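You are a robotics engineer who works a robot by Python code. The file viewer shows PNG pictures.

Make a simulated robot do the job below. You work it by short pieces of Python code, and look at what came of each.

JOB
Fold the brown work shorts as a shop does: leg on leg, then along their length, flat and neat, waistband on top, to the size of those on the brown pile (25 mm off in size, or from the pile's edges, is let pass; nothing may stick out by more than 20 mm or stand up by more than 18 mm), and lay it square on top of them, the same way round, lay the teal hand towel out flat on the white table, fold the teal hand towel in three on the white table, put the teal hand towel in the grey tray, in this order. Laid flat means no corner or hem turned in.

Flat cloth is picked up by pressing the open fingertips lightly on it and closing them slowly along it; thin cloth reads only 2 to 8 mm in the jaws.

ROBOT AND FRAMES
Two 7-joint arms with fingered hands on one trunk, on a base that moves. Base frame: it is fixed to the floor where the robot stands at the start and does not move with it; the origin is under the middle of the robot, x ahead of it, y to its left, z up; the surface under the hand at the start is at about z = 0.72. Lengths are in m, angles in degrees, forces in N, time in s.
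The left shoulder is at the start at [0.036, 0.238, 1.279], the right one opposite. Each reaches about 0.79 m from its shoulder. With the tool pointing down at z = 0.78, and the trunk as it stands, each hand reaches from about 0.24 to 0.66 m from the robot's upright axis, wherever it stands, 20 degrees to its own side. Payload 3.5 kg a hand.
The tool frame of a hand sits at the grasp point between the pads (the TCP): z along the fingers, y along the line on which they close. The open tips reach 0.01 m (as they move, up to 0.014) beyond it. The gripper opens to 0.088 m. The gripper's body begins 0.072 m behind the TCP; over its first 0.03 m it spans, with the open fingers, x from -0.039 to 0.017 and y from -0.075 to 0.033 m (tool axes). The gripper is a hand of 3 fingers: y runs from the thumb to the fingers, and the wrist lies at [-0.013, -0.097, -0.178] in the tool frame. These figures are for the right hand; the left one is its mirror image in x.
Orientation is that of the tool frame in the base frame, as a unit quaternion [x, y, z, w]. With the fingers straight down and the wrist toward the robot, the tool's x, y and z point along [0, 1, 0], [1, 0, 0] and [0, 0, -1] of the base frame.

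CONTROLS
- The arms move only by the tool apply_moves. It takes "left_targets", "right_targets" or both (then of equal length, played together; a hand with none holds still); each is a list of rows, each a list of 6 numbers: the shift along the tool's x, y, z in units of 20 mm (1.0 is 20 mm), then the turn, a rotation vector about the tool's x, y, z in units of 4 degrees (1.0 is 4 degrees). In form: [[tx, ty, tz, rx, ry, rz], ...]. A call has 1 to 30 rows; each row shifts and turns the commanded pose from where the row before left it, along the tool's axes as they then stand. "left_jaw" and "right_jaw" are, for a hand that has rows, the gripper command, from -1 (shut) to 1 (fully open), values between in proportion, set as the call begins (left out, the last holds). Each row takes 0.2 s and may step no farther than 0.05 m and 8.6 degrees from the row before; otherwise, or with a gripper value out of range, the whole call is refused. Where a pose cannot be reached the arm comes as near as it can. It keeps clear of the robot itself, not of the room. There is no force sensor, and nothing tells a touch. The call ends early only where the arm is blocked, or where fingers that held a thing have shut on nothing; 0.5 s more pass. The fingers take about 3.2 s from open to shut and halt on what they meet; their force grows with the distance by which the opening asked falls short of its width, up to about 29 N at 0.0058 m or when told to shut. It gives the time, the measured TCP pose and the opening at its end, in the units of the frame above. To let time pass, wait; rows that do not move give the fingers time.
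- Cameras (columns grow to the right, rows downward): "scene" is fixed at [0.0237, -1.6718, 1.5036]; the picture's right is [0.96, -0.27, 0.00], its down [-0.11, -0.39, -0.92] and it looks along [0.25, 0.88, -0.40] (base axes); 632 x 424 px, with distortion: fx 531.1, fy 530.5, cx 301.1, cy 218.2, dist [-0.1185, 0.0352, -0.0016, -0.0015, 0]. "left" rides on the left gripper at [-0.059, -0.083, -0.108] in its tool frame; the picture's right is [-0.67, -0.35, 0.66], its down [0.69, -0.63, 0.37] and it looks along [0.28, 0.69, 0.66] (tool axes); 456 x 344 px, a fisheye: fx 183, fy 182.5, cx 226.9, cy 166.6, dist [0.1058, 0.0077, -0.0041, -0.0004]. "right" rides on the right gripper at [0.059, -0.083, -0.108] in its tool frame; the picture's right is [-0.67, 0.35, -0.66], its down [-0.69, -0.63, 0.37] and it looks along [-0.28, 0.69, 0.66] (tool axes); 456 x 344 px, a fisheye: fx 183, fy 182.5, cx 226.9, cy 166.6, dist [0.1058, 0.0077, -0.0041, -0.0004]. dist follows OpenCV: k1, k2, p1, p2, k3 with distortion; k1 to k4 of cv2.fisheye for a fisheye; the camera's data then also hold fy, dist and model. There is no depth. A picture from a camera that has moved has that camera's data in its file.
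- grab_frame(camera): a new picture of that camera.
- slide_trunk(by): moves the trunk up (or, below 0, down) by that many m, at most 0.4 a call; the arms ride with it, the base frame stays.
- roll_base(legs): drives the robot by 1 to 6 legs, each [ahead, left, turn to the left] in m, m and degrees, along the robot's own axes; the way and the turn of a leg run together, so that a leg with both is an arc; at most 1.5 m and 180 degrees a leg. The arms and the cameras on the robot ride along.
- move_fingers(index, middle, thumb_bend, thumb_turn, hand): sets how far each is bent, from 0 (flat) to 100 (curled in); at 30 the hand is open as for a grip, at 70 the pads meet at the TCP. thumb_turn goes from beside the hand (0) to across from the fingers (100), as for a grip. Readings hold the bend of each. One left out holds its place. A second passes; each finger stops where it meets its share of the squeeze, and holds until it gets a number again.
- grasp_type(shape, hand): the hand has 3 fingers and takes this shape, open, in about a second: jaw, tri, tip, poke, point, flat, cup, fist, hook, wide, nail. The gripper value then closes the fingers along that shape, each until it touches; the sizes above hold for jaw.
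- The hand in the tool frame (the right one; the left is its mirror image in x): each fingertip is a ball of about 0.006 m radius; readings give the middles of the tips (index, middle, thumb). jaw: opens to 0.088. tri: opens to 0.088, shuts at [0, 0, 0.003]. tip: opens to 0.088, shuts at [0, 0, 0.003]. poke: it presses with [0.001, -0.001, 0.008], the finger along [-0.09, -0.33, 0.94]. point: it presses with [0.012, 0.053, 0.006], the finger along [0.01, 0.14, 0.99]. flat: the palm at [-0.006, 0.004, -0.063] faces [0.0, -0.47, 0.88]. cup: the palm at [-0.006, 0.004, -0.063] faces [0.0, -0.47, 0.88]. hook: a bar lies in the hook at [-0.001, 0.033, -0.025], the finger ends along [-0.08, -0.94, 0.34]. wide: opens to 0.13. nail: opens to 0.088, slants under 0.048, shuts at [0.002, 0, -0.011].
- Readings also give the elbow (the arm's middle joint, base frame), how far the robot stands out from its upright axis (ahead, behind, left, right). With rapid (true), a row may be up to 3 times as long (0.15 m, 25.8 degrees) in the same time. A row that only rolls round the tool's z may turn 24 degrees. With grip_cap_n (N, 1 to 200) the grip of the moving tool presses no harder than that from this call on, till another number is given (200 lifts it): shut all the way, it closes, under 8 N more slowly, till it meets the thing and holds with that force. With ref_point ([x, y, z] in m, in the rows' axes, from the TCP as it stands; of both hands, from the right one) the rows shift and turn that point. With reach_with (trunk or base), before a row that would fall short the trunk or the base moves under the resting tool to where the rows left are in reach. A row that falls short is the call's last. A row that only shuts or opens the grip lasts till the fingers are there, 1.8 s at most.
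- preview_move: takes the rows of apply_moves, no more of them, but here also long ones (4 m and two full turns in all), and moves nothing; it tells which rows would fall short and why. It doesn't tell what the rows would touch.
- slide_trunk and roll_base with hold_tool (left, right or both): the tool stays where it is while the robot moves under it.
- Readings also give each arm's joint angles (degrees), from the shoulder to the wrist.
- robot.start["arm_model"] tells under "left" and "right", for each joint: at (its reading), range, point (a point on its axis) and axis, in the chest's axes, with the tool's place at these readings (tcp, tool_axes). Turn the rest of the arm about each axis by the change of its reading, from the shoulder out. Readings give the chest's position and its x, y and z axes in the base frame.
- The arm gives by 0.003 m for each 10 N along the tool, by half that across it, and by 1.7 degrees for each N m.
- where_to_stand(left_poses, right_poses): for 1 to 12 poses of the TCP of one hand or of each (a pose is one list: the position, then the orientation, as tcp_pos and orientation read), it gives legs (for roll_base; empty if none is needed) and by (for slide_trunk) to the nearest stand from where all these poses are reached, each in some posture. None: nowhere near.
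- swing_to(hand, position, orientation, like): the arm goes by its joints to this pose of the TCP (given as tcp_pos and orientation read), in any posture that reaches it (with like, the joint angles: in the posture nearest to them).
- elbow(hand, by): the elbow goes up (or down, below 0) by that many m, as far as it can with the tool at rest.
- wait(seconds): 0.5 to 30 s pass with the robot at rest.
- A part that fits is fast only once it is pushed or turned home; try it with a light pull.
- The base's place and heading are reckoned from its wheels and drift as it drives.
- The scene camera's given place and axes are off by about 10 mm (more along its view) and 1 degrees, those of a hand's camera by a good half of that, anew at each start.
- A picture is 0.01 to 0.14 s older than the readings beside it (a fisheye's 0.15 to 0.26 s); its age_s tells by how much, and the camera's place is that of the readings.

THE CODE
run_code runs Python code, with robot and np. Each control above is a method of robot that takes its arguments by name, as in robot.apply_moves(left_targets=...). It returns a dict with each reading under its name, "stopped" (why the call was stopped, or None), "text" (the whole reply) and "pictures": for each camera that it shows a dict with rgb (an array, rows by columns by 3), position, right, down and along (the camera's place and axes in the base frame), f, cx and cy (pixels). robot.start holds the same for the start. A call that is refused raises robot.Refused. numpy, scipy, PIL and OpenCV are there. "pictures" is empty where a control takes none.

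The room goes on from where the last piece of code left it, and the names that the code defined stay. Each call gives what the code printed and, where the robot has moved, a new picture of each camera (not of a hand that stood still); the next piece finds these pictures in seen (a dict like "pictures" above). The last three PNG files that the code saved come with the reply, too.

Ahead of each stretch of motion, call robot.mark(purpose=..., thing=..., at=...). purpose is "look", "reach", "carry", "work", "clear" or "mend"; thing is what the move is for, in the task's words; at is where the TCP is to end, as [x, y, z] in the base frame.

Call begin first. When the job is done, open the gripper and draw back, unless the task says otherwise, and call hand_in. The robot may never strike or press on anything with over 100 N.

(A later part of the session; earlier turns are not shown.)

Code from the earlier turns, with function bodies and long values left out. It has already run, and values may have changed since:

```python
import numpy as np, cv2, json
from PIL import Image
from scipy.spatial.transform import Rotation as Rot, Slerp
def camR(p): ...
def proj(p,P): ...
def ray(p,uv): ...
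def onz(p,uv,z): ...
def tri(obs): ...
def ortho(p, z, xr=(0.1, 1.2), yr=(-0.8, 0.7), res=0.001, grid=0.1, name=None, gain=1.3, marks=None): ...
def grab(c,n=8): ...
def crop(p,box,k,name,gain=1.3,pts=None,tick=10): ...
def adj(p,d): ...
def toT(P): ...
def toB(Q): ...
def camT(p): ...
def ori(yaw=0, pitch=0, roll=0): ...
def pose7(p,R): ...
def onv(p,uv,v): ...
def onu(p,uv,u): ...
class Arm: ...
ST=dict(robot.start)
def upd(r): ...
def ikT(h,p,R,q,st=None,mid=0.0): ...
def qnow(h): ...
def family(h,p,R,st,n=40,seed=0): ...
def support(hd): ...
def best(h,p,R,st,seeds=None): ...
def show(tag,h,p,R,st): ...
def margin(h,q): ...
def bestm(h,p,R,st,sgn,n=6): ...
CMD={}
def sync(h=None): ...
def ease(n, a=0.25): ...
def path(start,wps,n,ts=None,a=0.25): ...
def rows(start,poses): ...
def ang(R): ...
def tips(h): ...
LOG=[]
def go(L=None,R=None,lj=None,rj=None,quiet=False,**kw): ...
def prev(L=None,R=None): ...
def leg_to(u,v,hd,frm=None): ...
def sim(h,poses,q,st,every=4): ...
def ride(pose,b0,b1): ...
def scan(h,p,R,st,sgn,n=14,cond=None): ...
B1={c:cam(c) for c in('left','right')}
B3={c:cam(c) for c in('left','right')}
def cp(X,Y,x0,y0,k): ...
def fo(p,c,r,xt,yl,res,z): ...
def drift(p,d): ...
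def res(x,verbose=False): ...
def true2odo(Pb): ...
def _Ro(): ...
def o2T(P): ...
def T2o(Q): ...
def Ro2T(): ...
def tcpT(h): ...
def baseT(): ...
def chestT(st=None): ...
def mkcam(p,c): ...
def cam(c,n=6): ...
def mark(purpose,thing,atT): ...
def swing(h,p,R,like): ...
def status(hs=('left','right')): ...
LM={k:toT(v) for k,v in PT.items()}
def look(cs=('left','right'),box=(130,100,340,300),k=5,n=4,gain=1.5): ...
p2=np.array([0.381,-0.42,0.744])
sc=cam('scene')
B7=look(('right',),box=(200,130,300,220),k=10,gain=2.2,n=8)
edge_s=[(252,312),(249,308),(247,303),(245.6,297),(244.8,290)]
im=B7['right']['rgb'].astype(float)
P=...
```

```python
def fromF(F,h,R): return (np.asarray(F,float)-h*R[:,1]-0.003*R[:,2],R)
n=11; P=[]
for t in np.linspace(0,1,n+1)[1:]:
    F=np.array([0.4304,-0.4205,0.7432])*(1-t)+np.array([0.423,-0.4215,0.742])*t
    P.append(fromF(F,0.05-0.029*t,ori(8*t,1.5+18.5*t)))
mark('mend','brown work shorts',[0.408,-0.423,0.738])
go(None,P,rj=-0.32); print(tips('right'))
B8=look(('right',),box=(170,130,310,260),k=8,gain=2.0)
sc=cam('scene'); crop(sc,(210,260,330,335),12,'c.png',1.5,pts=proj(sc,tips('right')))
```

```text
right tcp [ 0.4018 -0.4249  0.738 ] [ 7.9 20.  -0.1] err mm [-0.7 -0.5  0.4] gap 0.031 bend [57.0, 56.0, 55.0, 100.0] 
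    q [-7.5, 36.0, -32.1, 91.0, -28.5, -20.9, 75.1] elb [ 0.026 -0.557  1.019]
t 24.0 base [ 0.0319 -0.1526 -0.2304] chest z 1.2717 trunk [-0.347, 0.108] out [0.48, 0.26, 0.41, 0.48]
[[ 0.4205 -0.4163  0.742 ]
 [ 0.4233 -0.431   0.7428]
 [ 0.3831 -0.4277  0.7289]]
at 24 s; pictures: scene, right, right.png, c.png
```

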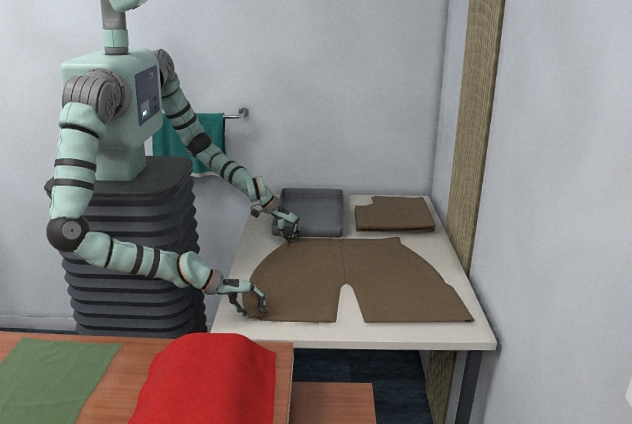

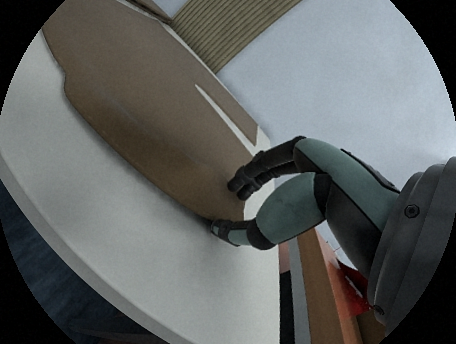

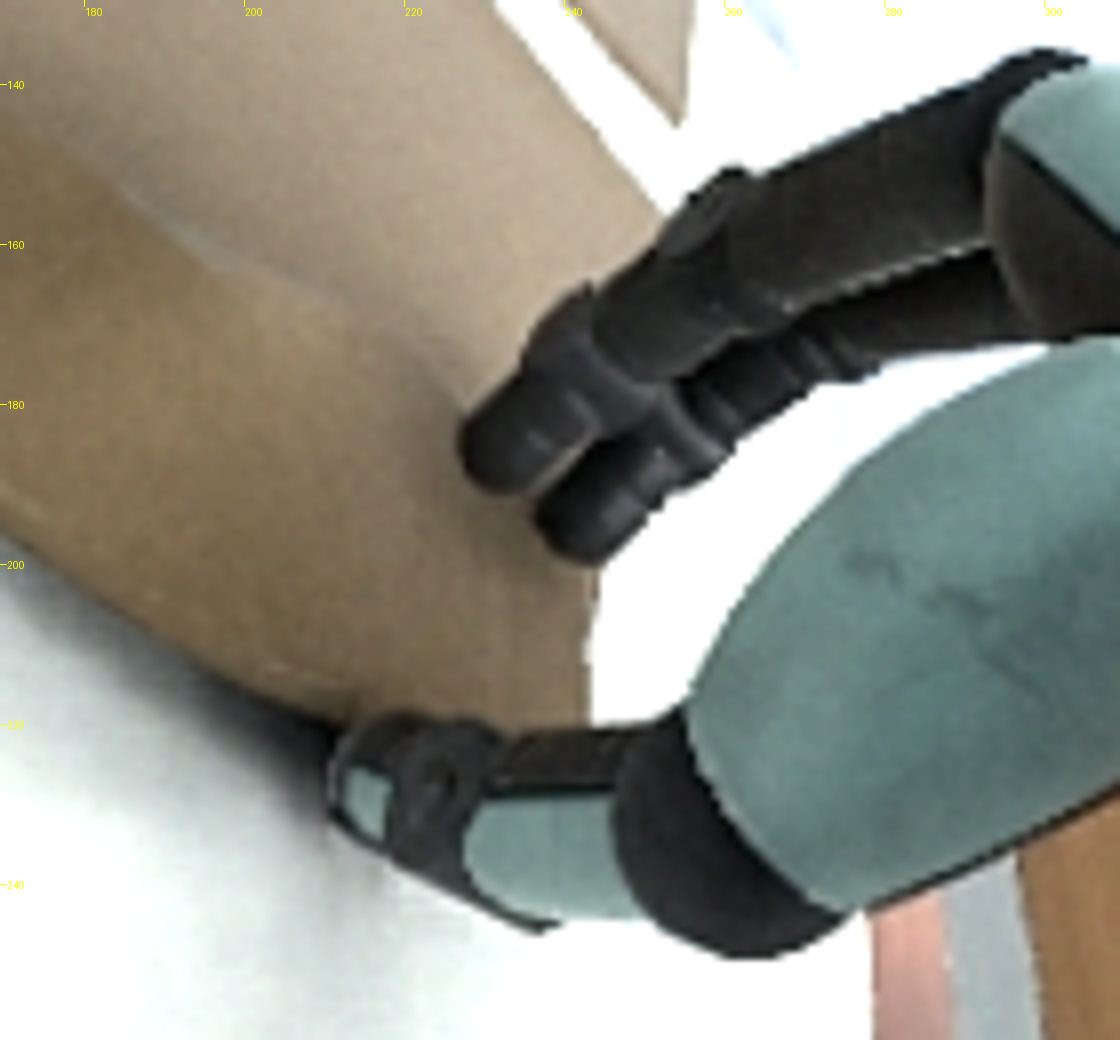

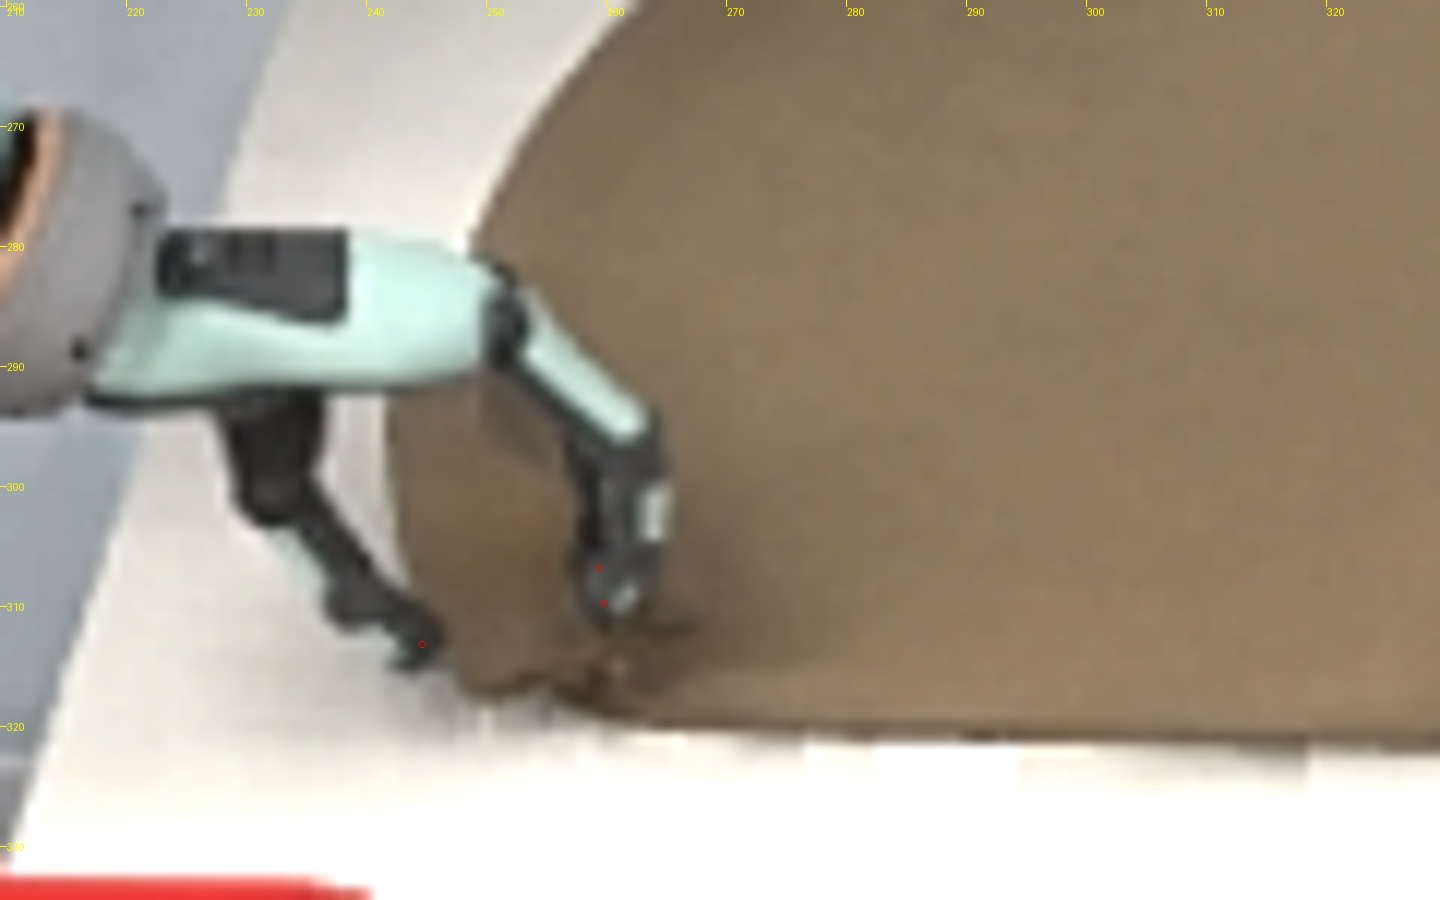

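```python
P=[fromF([0.423,-0.4215,0.7405],0.021,ori(8,21)),fromF([0.422,-0.4215,0.740],0.018,ori(8,23)),fromF([0.422,-0.4215,0.7393],0.0155,ori(8,26)),fromF([0.422,-0.4215,0.7388],0.0135,ori(8,28))]
go(None,P,rj=-0.66); print(tips('right'))
B9=look(('right',),box=(170,130,310,260),k=8,gain=2.0)
sc=cam('scene'); crop(sc,(210,260,330,335),12,'c.png',1.5,pts=proj(sc,tips('right')))
```

```text
right tcp [ 0.4093 -0.4239  0.7355] [ 7.5 28.2  0. ] err mm [ 0.5 -0.5  0.4] gap 0.0078 bend [70.0, 70.0, 66.0, 100.0] 
    q [-13.1, 20.5, -15.2, 84.8, -52.1, -1.8, 71.0] elb [-0.004 -0.49   0.99 ]
t 25.9 base [ 0.0319 -0.1526 -0.2304] chest z 1.2717 trunk [-0.347, 0.108] out [0.48, 0.26, 0.41, 0.4]
[[ 0.4151 -0.4183  0.7373]
 [ 0.4181 -0.4313  0.7367]
 [ 0.4039 -0.424   0.7304]]
at 26 s; pictures: scene, right, right.png, c.png
```

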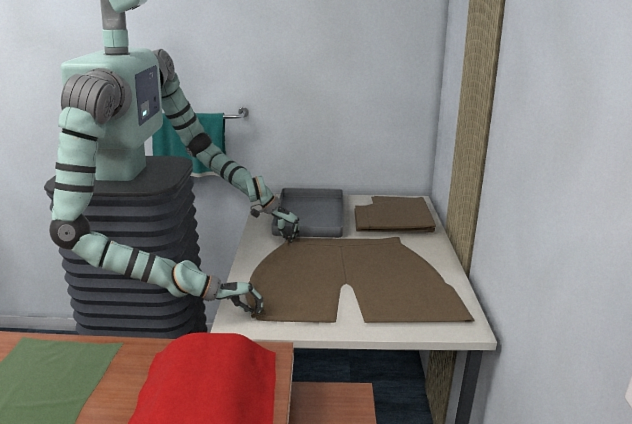

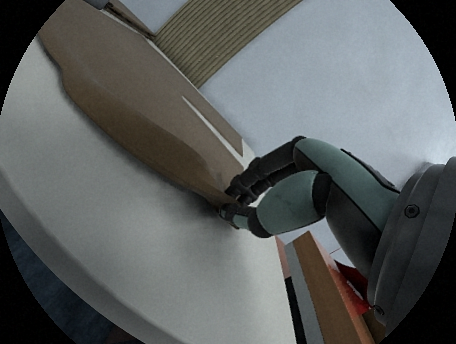

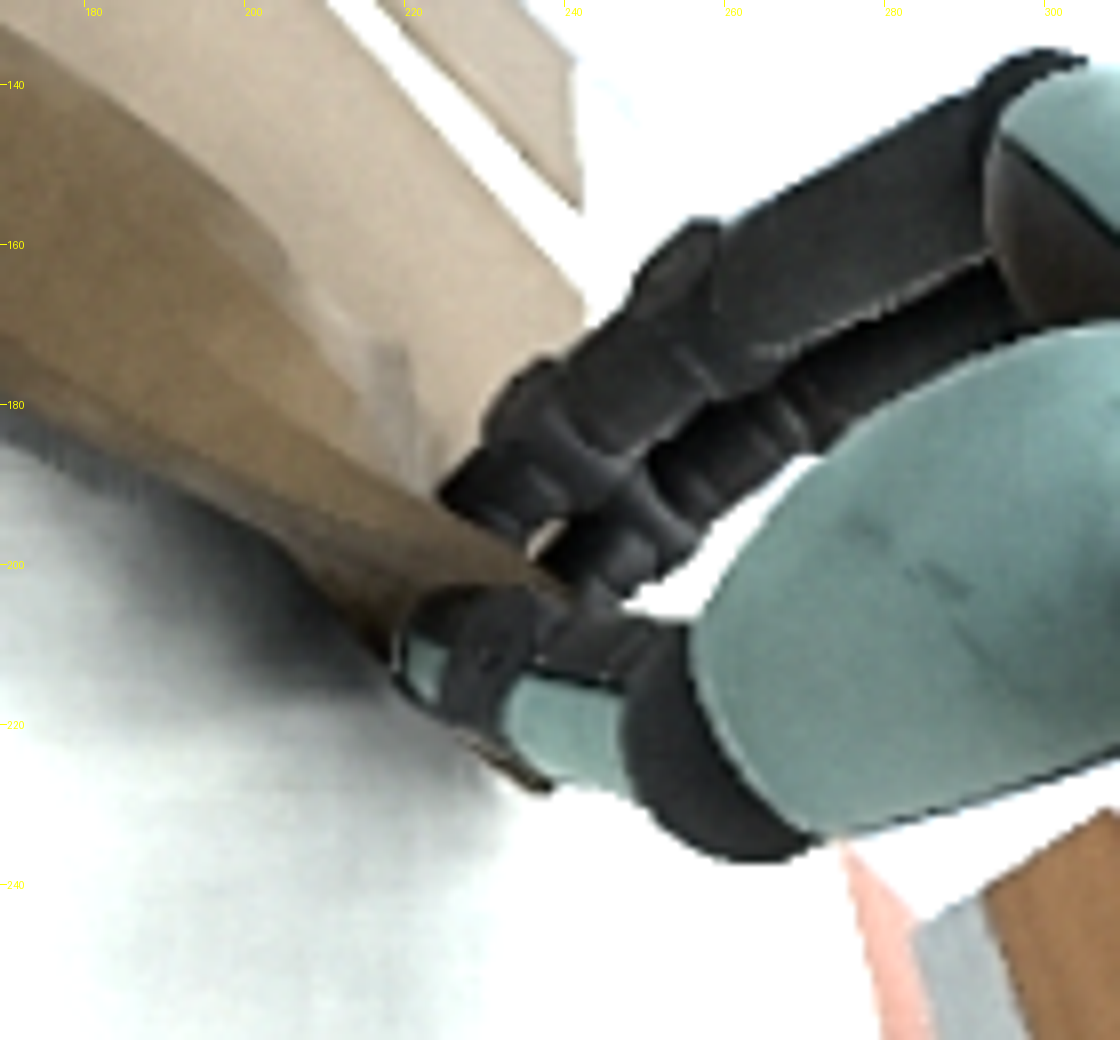

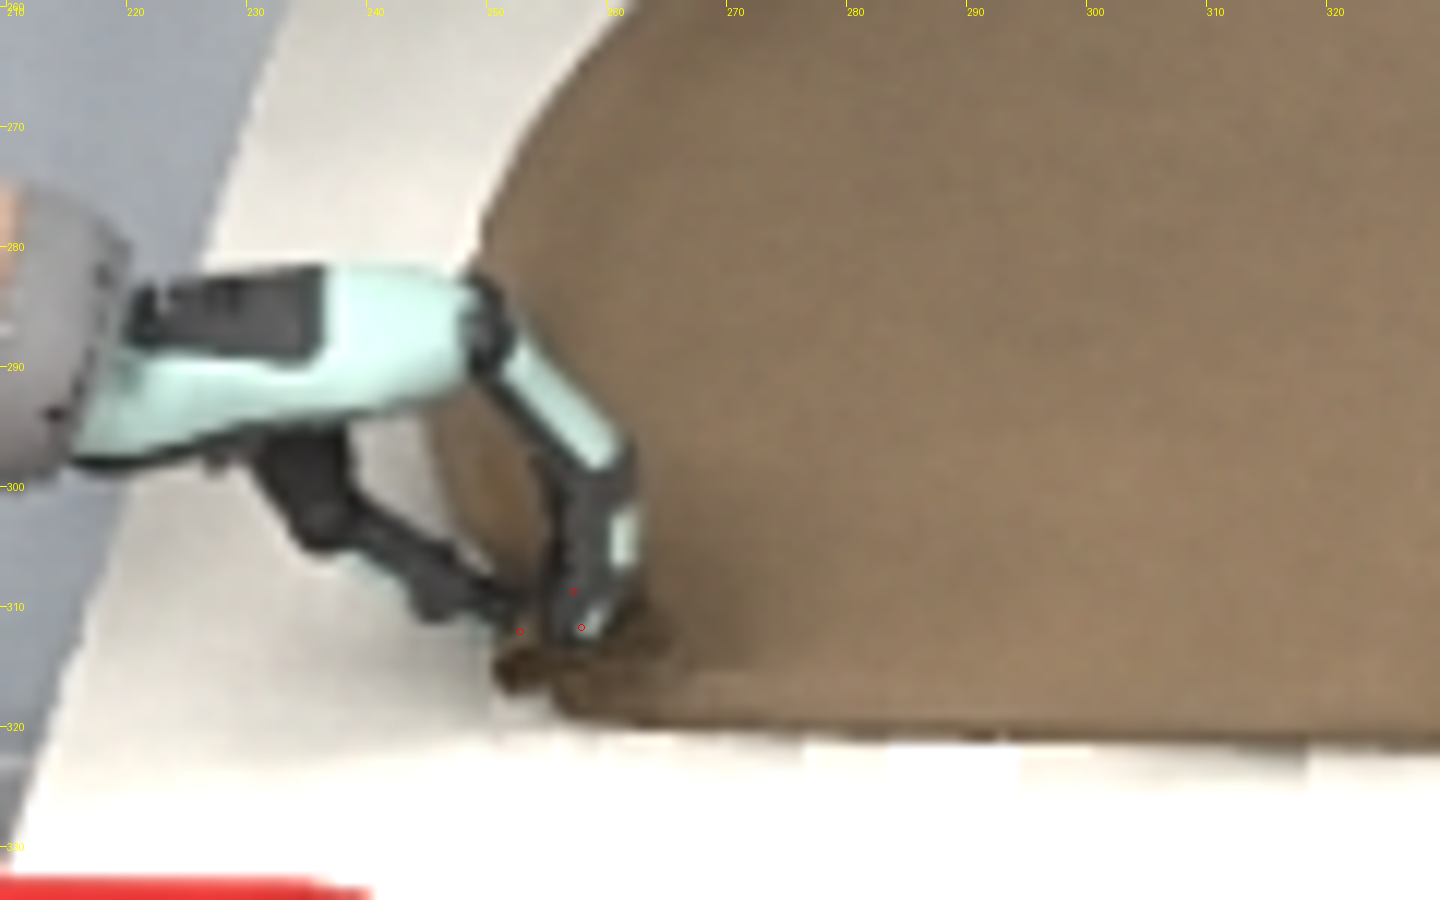

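```python
go(None,[CMD['right']]*3,rj=-1); print(ST['right_fingertips'])
mark('work','brown work shorts',[0.405,-0.424,0.85])
PR=path(CMD['right'],[(np.array([0.404,-0.424,0.78]),ori(5,16)),(np.array([0.40,-0.423,0.85]),ori(0,3))],12)
PL=path(CMD['left'],[(np.array([0.476,-0.003,0.752]),ori(0,3)),(np.array([0.476,-0.004,0.787]),ori(0,3))],12)
go(PL,PR); print(ST['left_fingertips'],ST['right_fingertips'])
B10=look(box=(130,110,340,300),k=5,gain=1.8)
sc=cam('scene'); crop(sc,(190,170,490,335),6,'c.png',1.3,tick=20)
```

```text
right tcp [ 0.4093 -0.4239  0.7356] [ 7.5 28.2  0. ] err mm [ 0.5 -0.5  0.5] gap 0.002 bend [71.0, 70.0, 69.0, 100.0] 
    q [-13.1, 20.5, -15.2, 84.9, -52.0, -1.8, 71.0] elb [-0.004 -0.49   0.991]
t 27.1 base [ 0.0319 -0.1526 -0.2304] chest z 1.2717 trunk [-0.347, 0.108] out [0.48, 0.26, 0.41, 0.4]
[[0.0047, 0.0051, 0.0029], [-0.0061, 0.0056, 0.0028], [-0.0003, -0.0053, 0.0013]]
left tcp [ 0.4764 -0.0044  0.7874] [ 0.   3.5 -0.1] err mm [ 0.4 -0.4  0.4] gap 0.0 bend [70.0, 72.0, 67.0, 100.0] 
    q [15.9, 25.4, -41.7, 93.0, 15.6, -68.8, 72.3] elb [0.153 0.195 1.005]
right tcp [ 0.4006 -0.4236  0.85  ] [-0.4  3.1  0. ] err mm [ 0.6 -0.6  0. ] gap 0.0004 bend [70.0, 71.0, 69.0, 100.0] 
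    q [3.7, 53.9, -37.5, 119.1, 26.5, -67.7, 77.1] elb [ 0.085 -0.625  1.081]
t 30.6 base [ 0.0319 -0.1526 -0.2304] chest z 1.2715 trunk [-0.347, 0.108] out [0.48, 0.26, 0.42, 0.55]
[[-0.0058, 0.0021, 0.0031], [0.0082, -0.0018, 0.0015], [0.0005, -0.009, 0.002]] [[0.0054, 0.0051, 0.003], [-0.0067, 0.0031, 0.0017], [0.0014, -0.0038, 0.0016]]
at 31 s; pictures: scene, right, left, left.png, right.png, c.png
```

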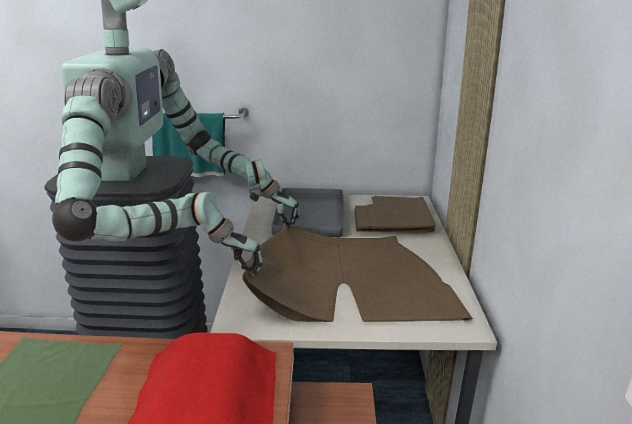

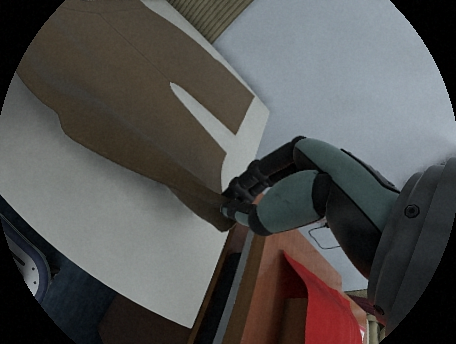

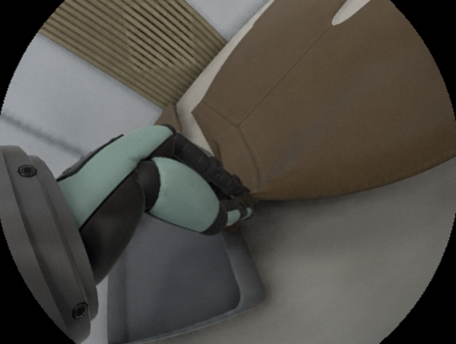

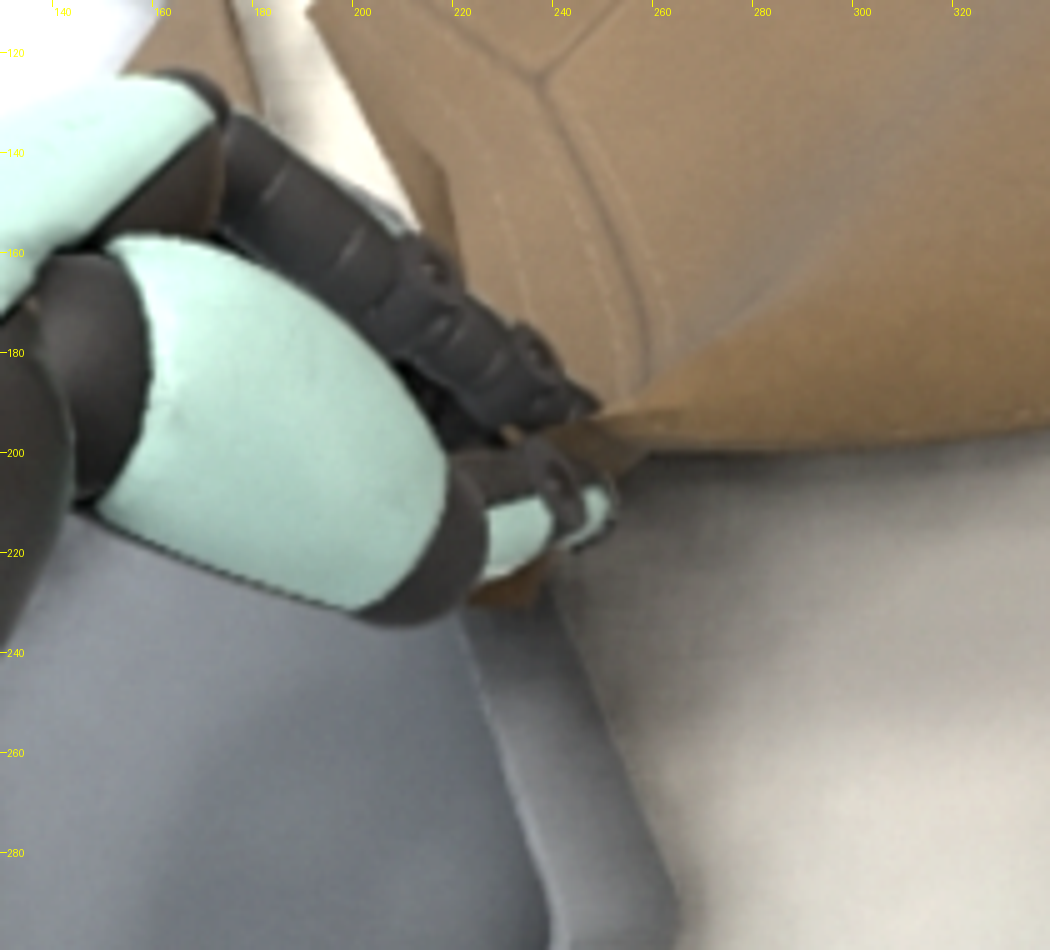

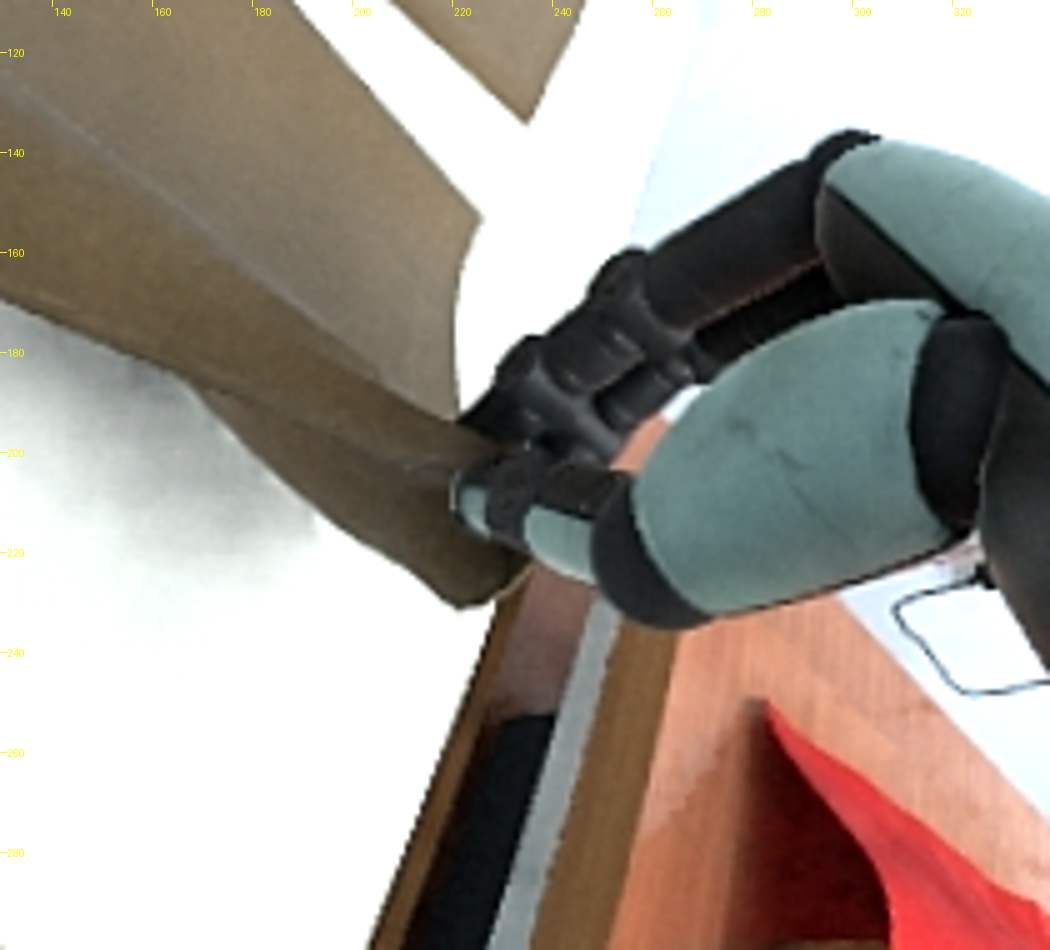

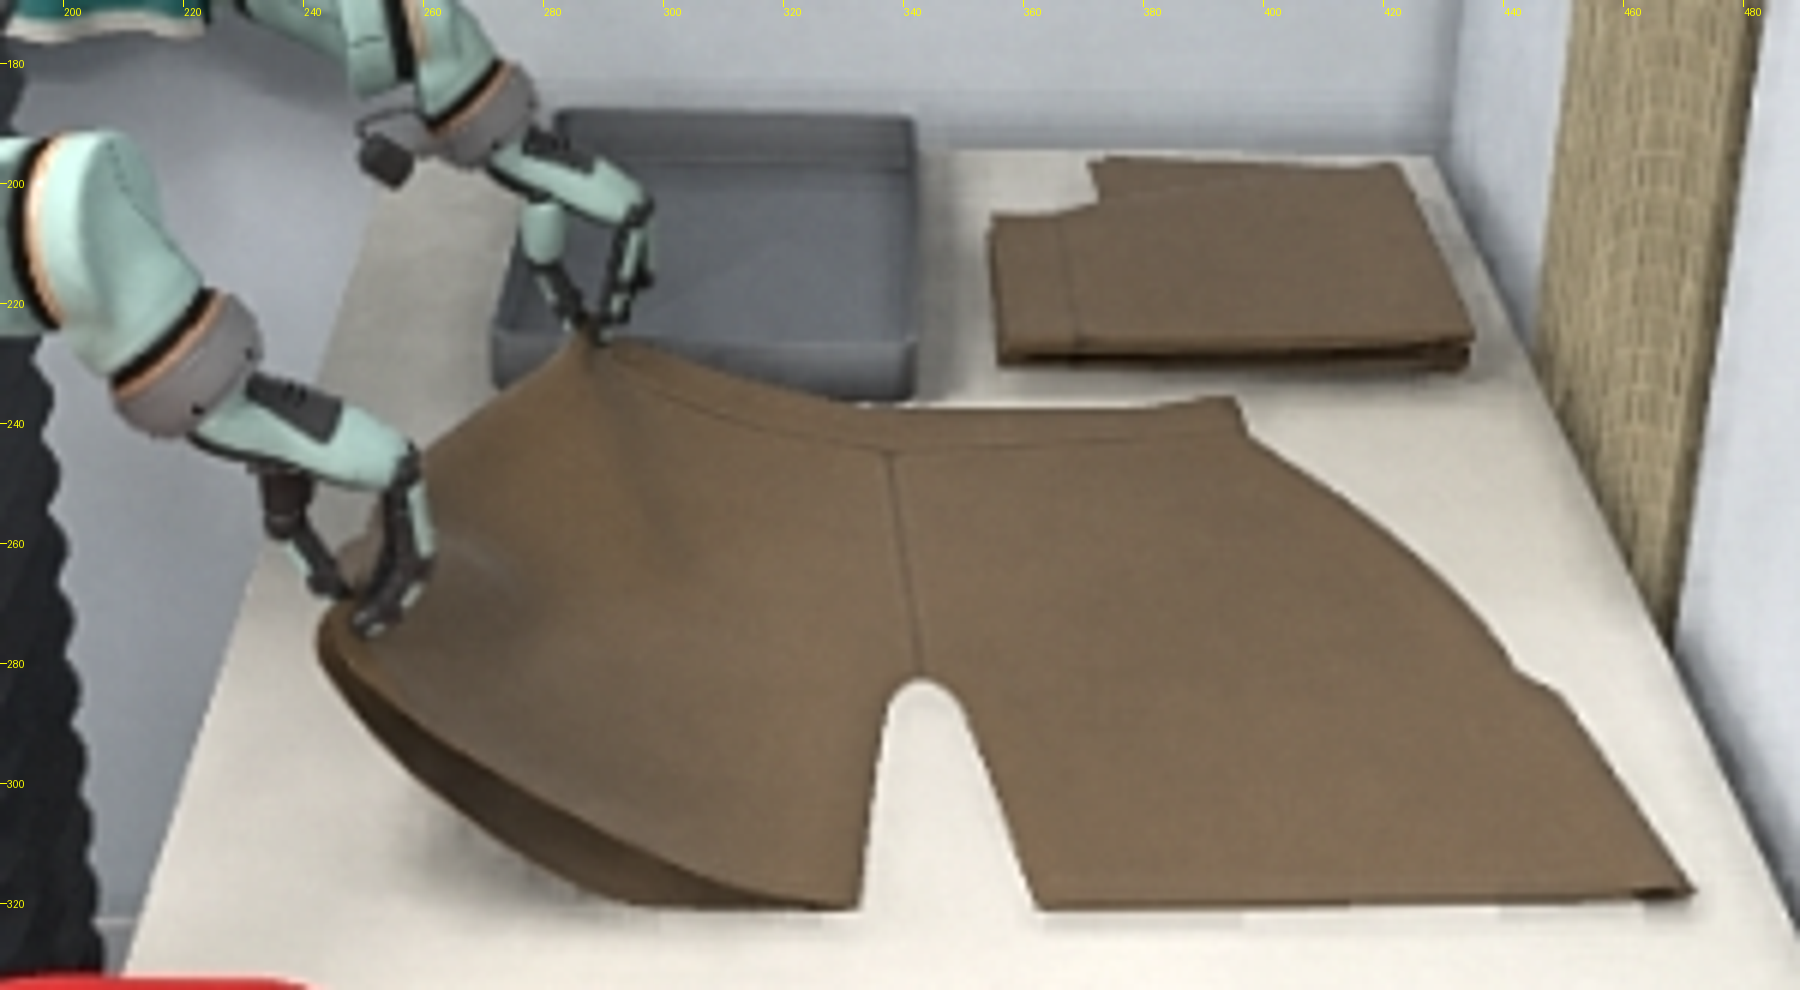

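```python
c6=lambda X,Y:cp(X,Y,190,170,6)
cur=dict(T=onz(sc,c6(888,451),0.726)[0],crotch=onz(sc,c6(920,678),0.724)[0],hFi=onz(sc,c6(1038,910),0.725)[0],hFo=onz(sc,c6(1697,890),0.73)[0],wF=onz(sc,c6(1235,399),0.731)[0])
def fit2(src,dst):
    A=np.array(src)[:,:2];B=np.array(dst)[:,:2]; a=A.mean(0);b=B.mean(0); H=(A-a).T@(B-b); th=np.arctan2(H[0,1]-H[1,0],H[0,0]+H[1,1])
    R=np.array([[np.cos(th),-np.sin(th)],[np.sin(th),np.cos(th)]]); return th,R,b-R@a,(A@R.T+b-R@a)-B
th,R2,t2,e=fit2([LM[k] for k in cur],list(cur.values())); print(cur,np.degrees(th),np.round(e*1e3))
cr=R2@LM['crotch'][:2]+t2; print('crotch',cr)
for h in CMD: print(h,R2.T@(CMD[h][0][:2]-cr))
dphi=9-np.degrees(th); Rz=Rot.from_euler('z',dphi,degrees=True).as_matrix()[:2,:2]; tgt=np.array([0.475,-0.292])
b=baseT(); print('base',Rz@(b[:2]-cr)+tgt,b[2]+dphi,[Rz@(CMD[h][0][:2]-cr)+tgt for h in CMD])
```

```text
{'T': array([ 0.6306, -0.0232,  0.726 ]), 'crotch': array([ 0.6405, -0.2571,  0.724 ]), 'hFi': array([ 0.6842, -0.447 ,  0.725 ]), 'hFo': array([ 0.9659, -0.4348,  0.73  ]), 'wF': array([0.8251, 0.0368, 0.731 ])} 2.41319445566303 [[ 1. -6.]
 [ 1.  0.]
 [-1.  1.]
 [-1.  1.]
 [ 1.  3.]]
crotch [ 0.6413 -0.2569]
left [-0.1545  0.2596]
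right [-0.2481 -0.1558]
base [-0.1423 -0.2583] 6.356402829820867 [array([ 0.2818, -0.0597]), array([ 0.2543, -0.4847])]
at 31 s; pictures: none, as the robot has not moved
```

```python
r3=mkcam(B3['right']['raw'],'right'); r1=mkcam(B1['right']['raw'],'right'); r10=B10['right']
ims=[ortho(c,0.0,xr=(-0.3,1.1),yr=(-1.0,0.0),res=0.0018,grid=0.1,gain=3.5) for c in(r1,r3,r10)]
Wd=Image.new('RGB',(sum(i.width for i in ims),ims[0].height))
for i,im in enumerate(ims): Wd.paste(im,(i*im.width,0))
Wd.save('a.png')
crop(B9['right'],(0,200,400,344),4,'b.png',3,tick=20)
```

```text
at 31 s; pictures: a.png, b.png
```

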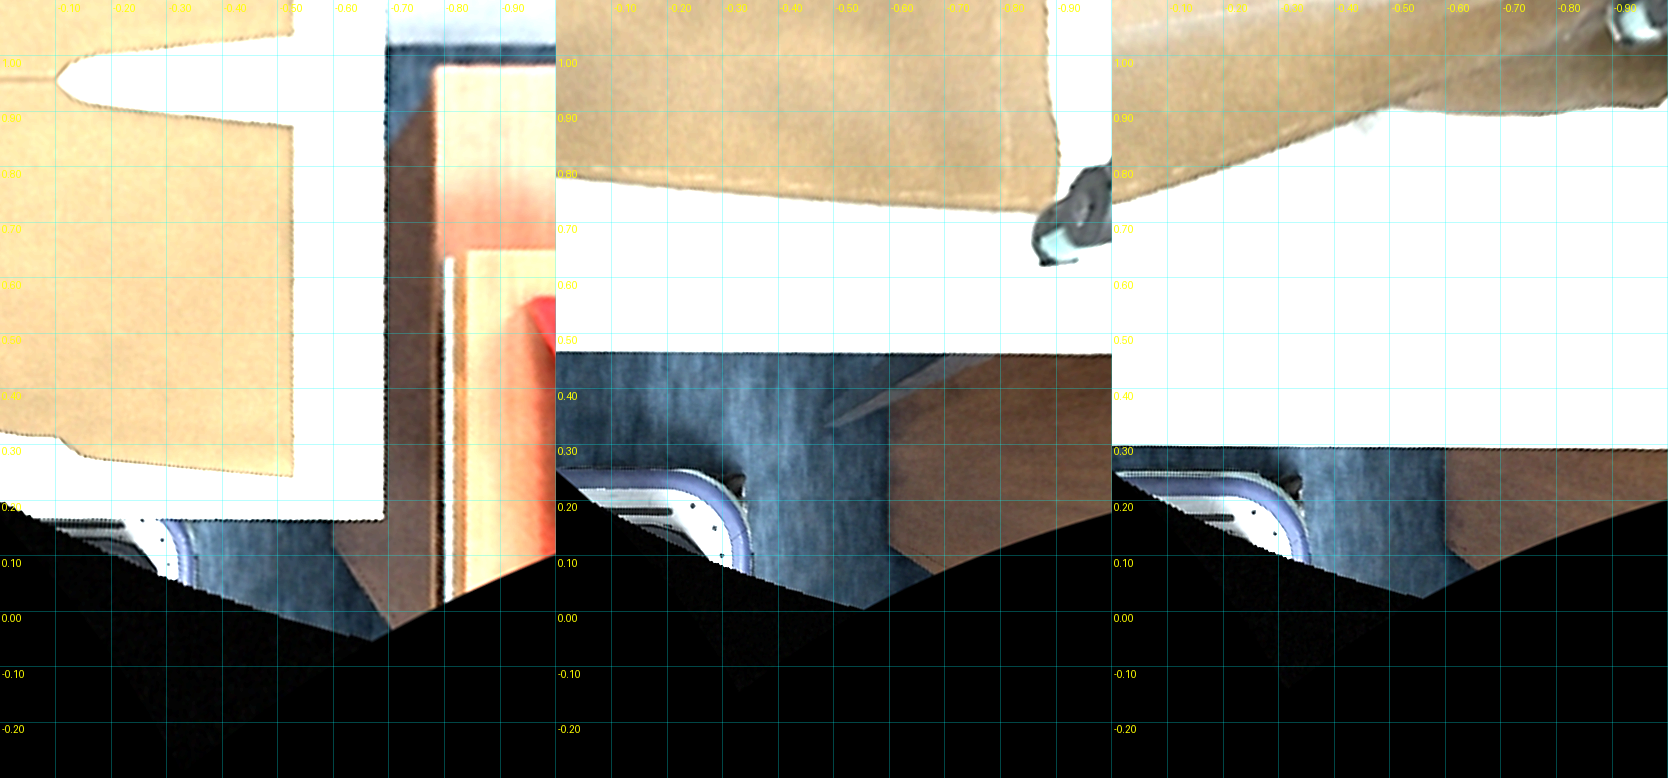

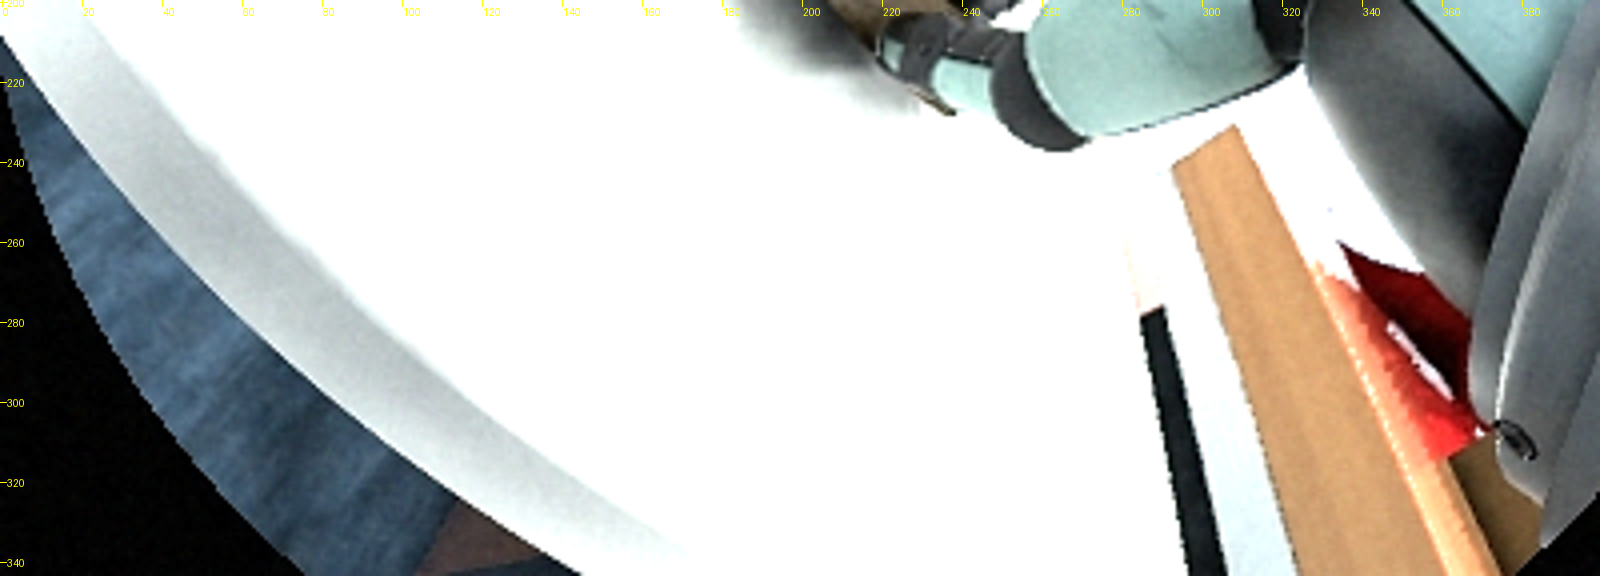

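```python
mark('work','brown work shorts',[0.258,-0.48,0.85])
r=upd(robot.roll_base(legs=[leg_to(-0.138,-0.25,5.5)])); sync(); status()
sc=cam('scene'); crop(sc,(150,170,450,345),6,'c.png',1.3,tick=20)
B11={c:cam(c) for c in('left','right')}
ortho(B11['left'],0.724,xr=(0.25,1.05),yr=(-0.6,0.3),res=0.0008,grid=0.05,name='a.png',gain=1.4,marks=[LM[k][None] for k in LM if k[0] in 't'])
ortho(B11['right'],0.724,xr=(0.25,1.05),yr=(-0.6,0.3),res=0.0008,grid=0.05,name='b.png',gain=1.4,marks=[LM[k][None] for k in LM if k[0] in 't'])
```

```text
left tcp [ 0.2915 -0.0583  0.7872] [5.6 3.1 0.2] err mm [0. 0. 0.] gap 0.0 bend [70.0, 72.0, 67.0, 100.0] 
    q [16.0, 25.2, -41.7, 92.8, 15.8, -69.2, 72.2] elb [-0.049  0.107  1.005]
right tcp [ 0.2569 -0.4832  0.8498] [5.3 3.2 0.1] err mm [0. 0. 0.] gap 0.0004 bend [70.0, 71.0, 69.0, 100.0] 
    q [3.7, 53.9, -37.5, 119.1, 26.4, -67.7, 77.1] elb [-0.037 -0.715  1.081]
t 32.8 base [-0.1354 -0.2502  5.6696] chest z 1.2715 trunk [-0.346, 0.108] out [0.48, 0.24, 0.42, 0.55]
at 33 s; pictures: scene, right, left, c.png, a.png, b.png
```

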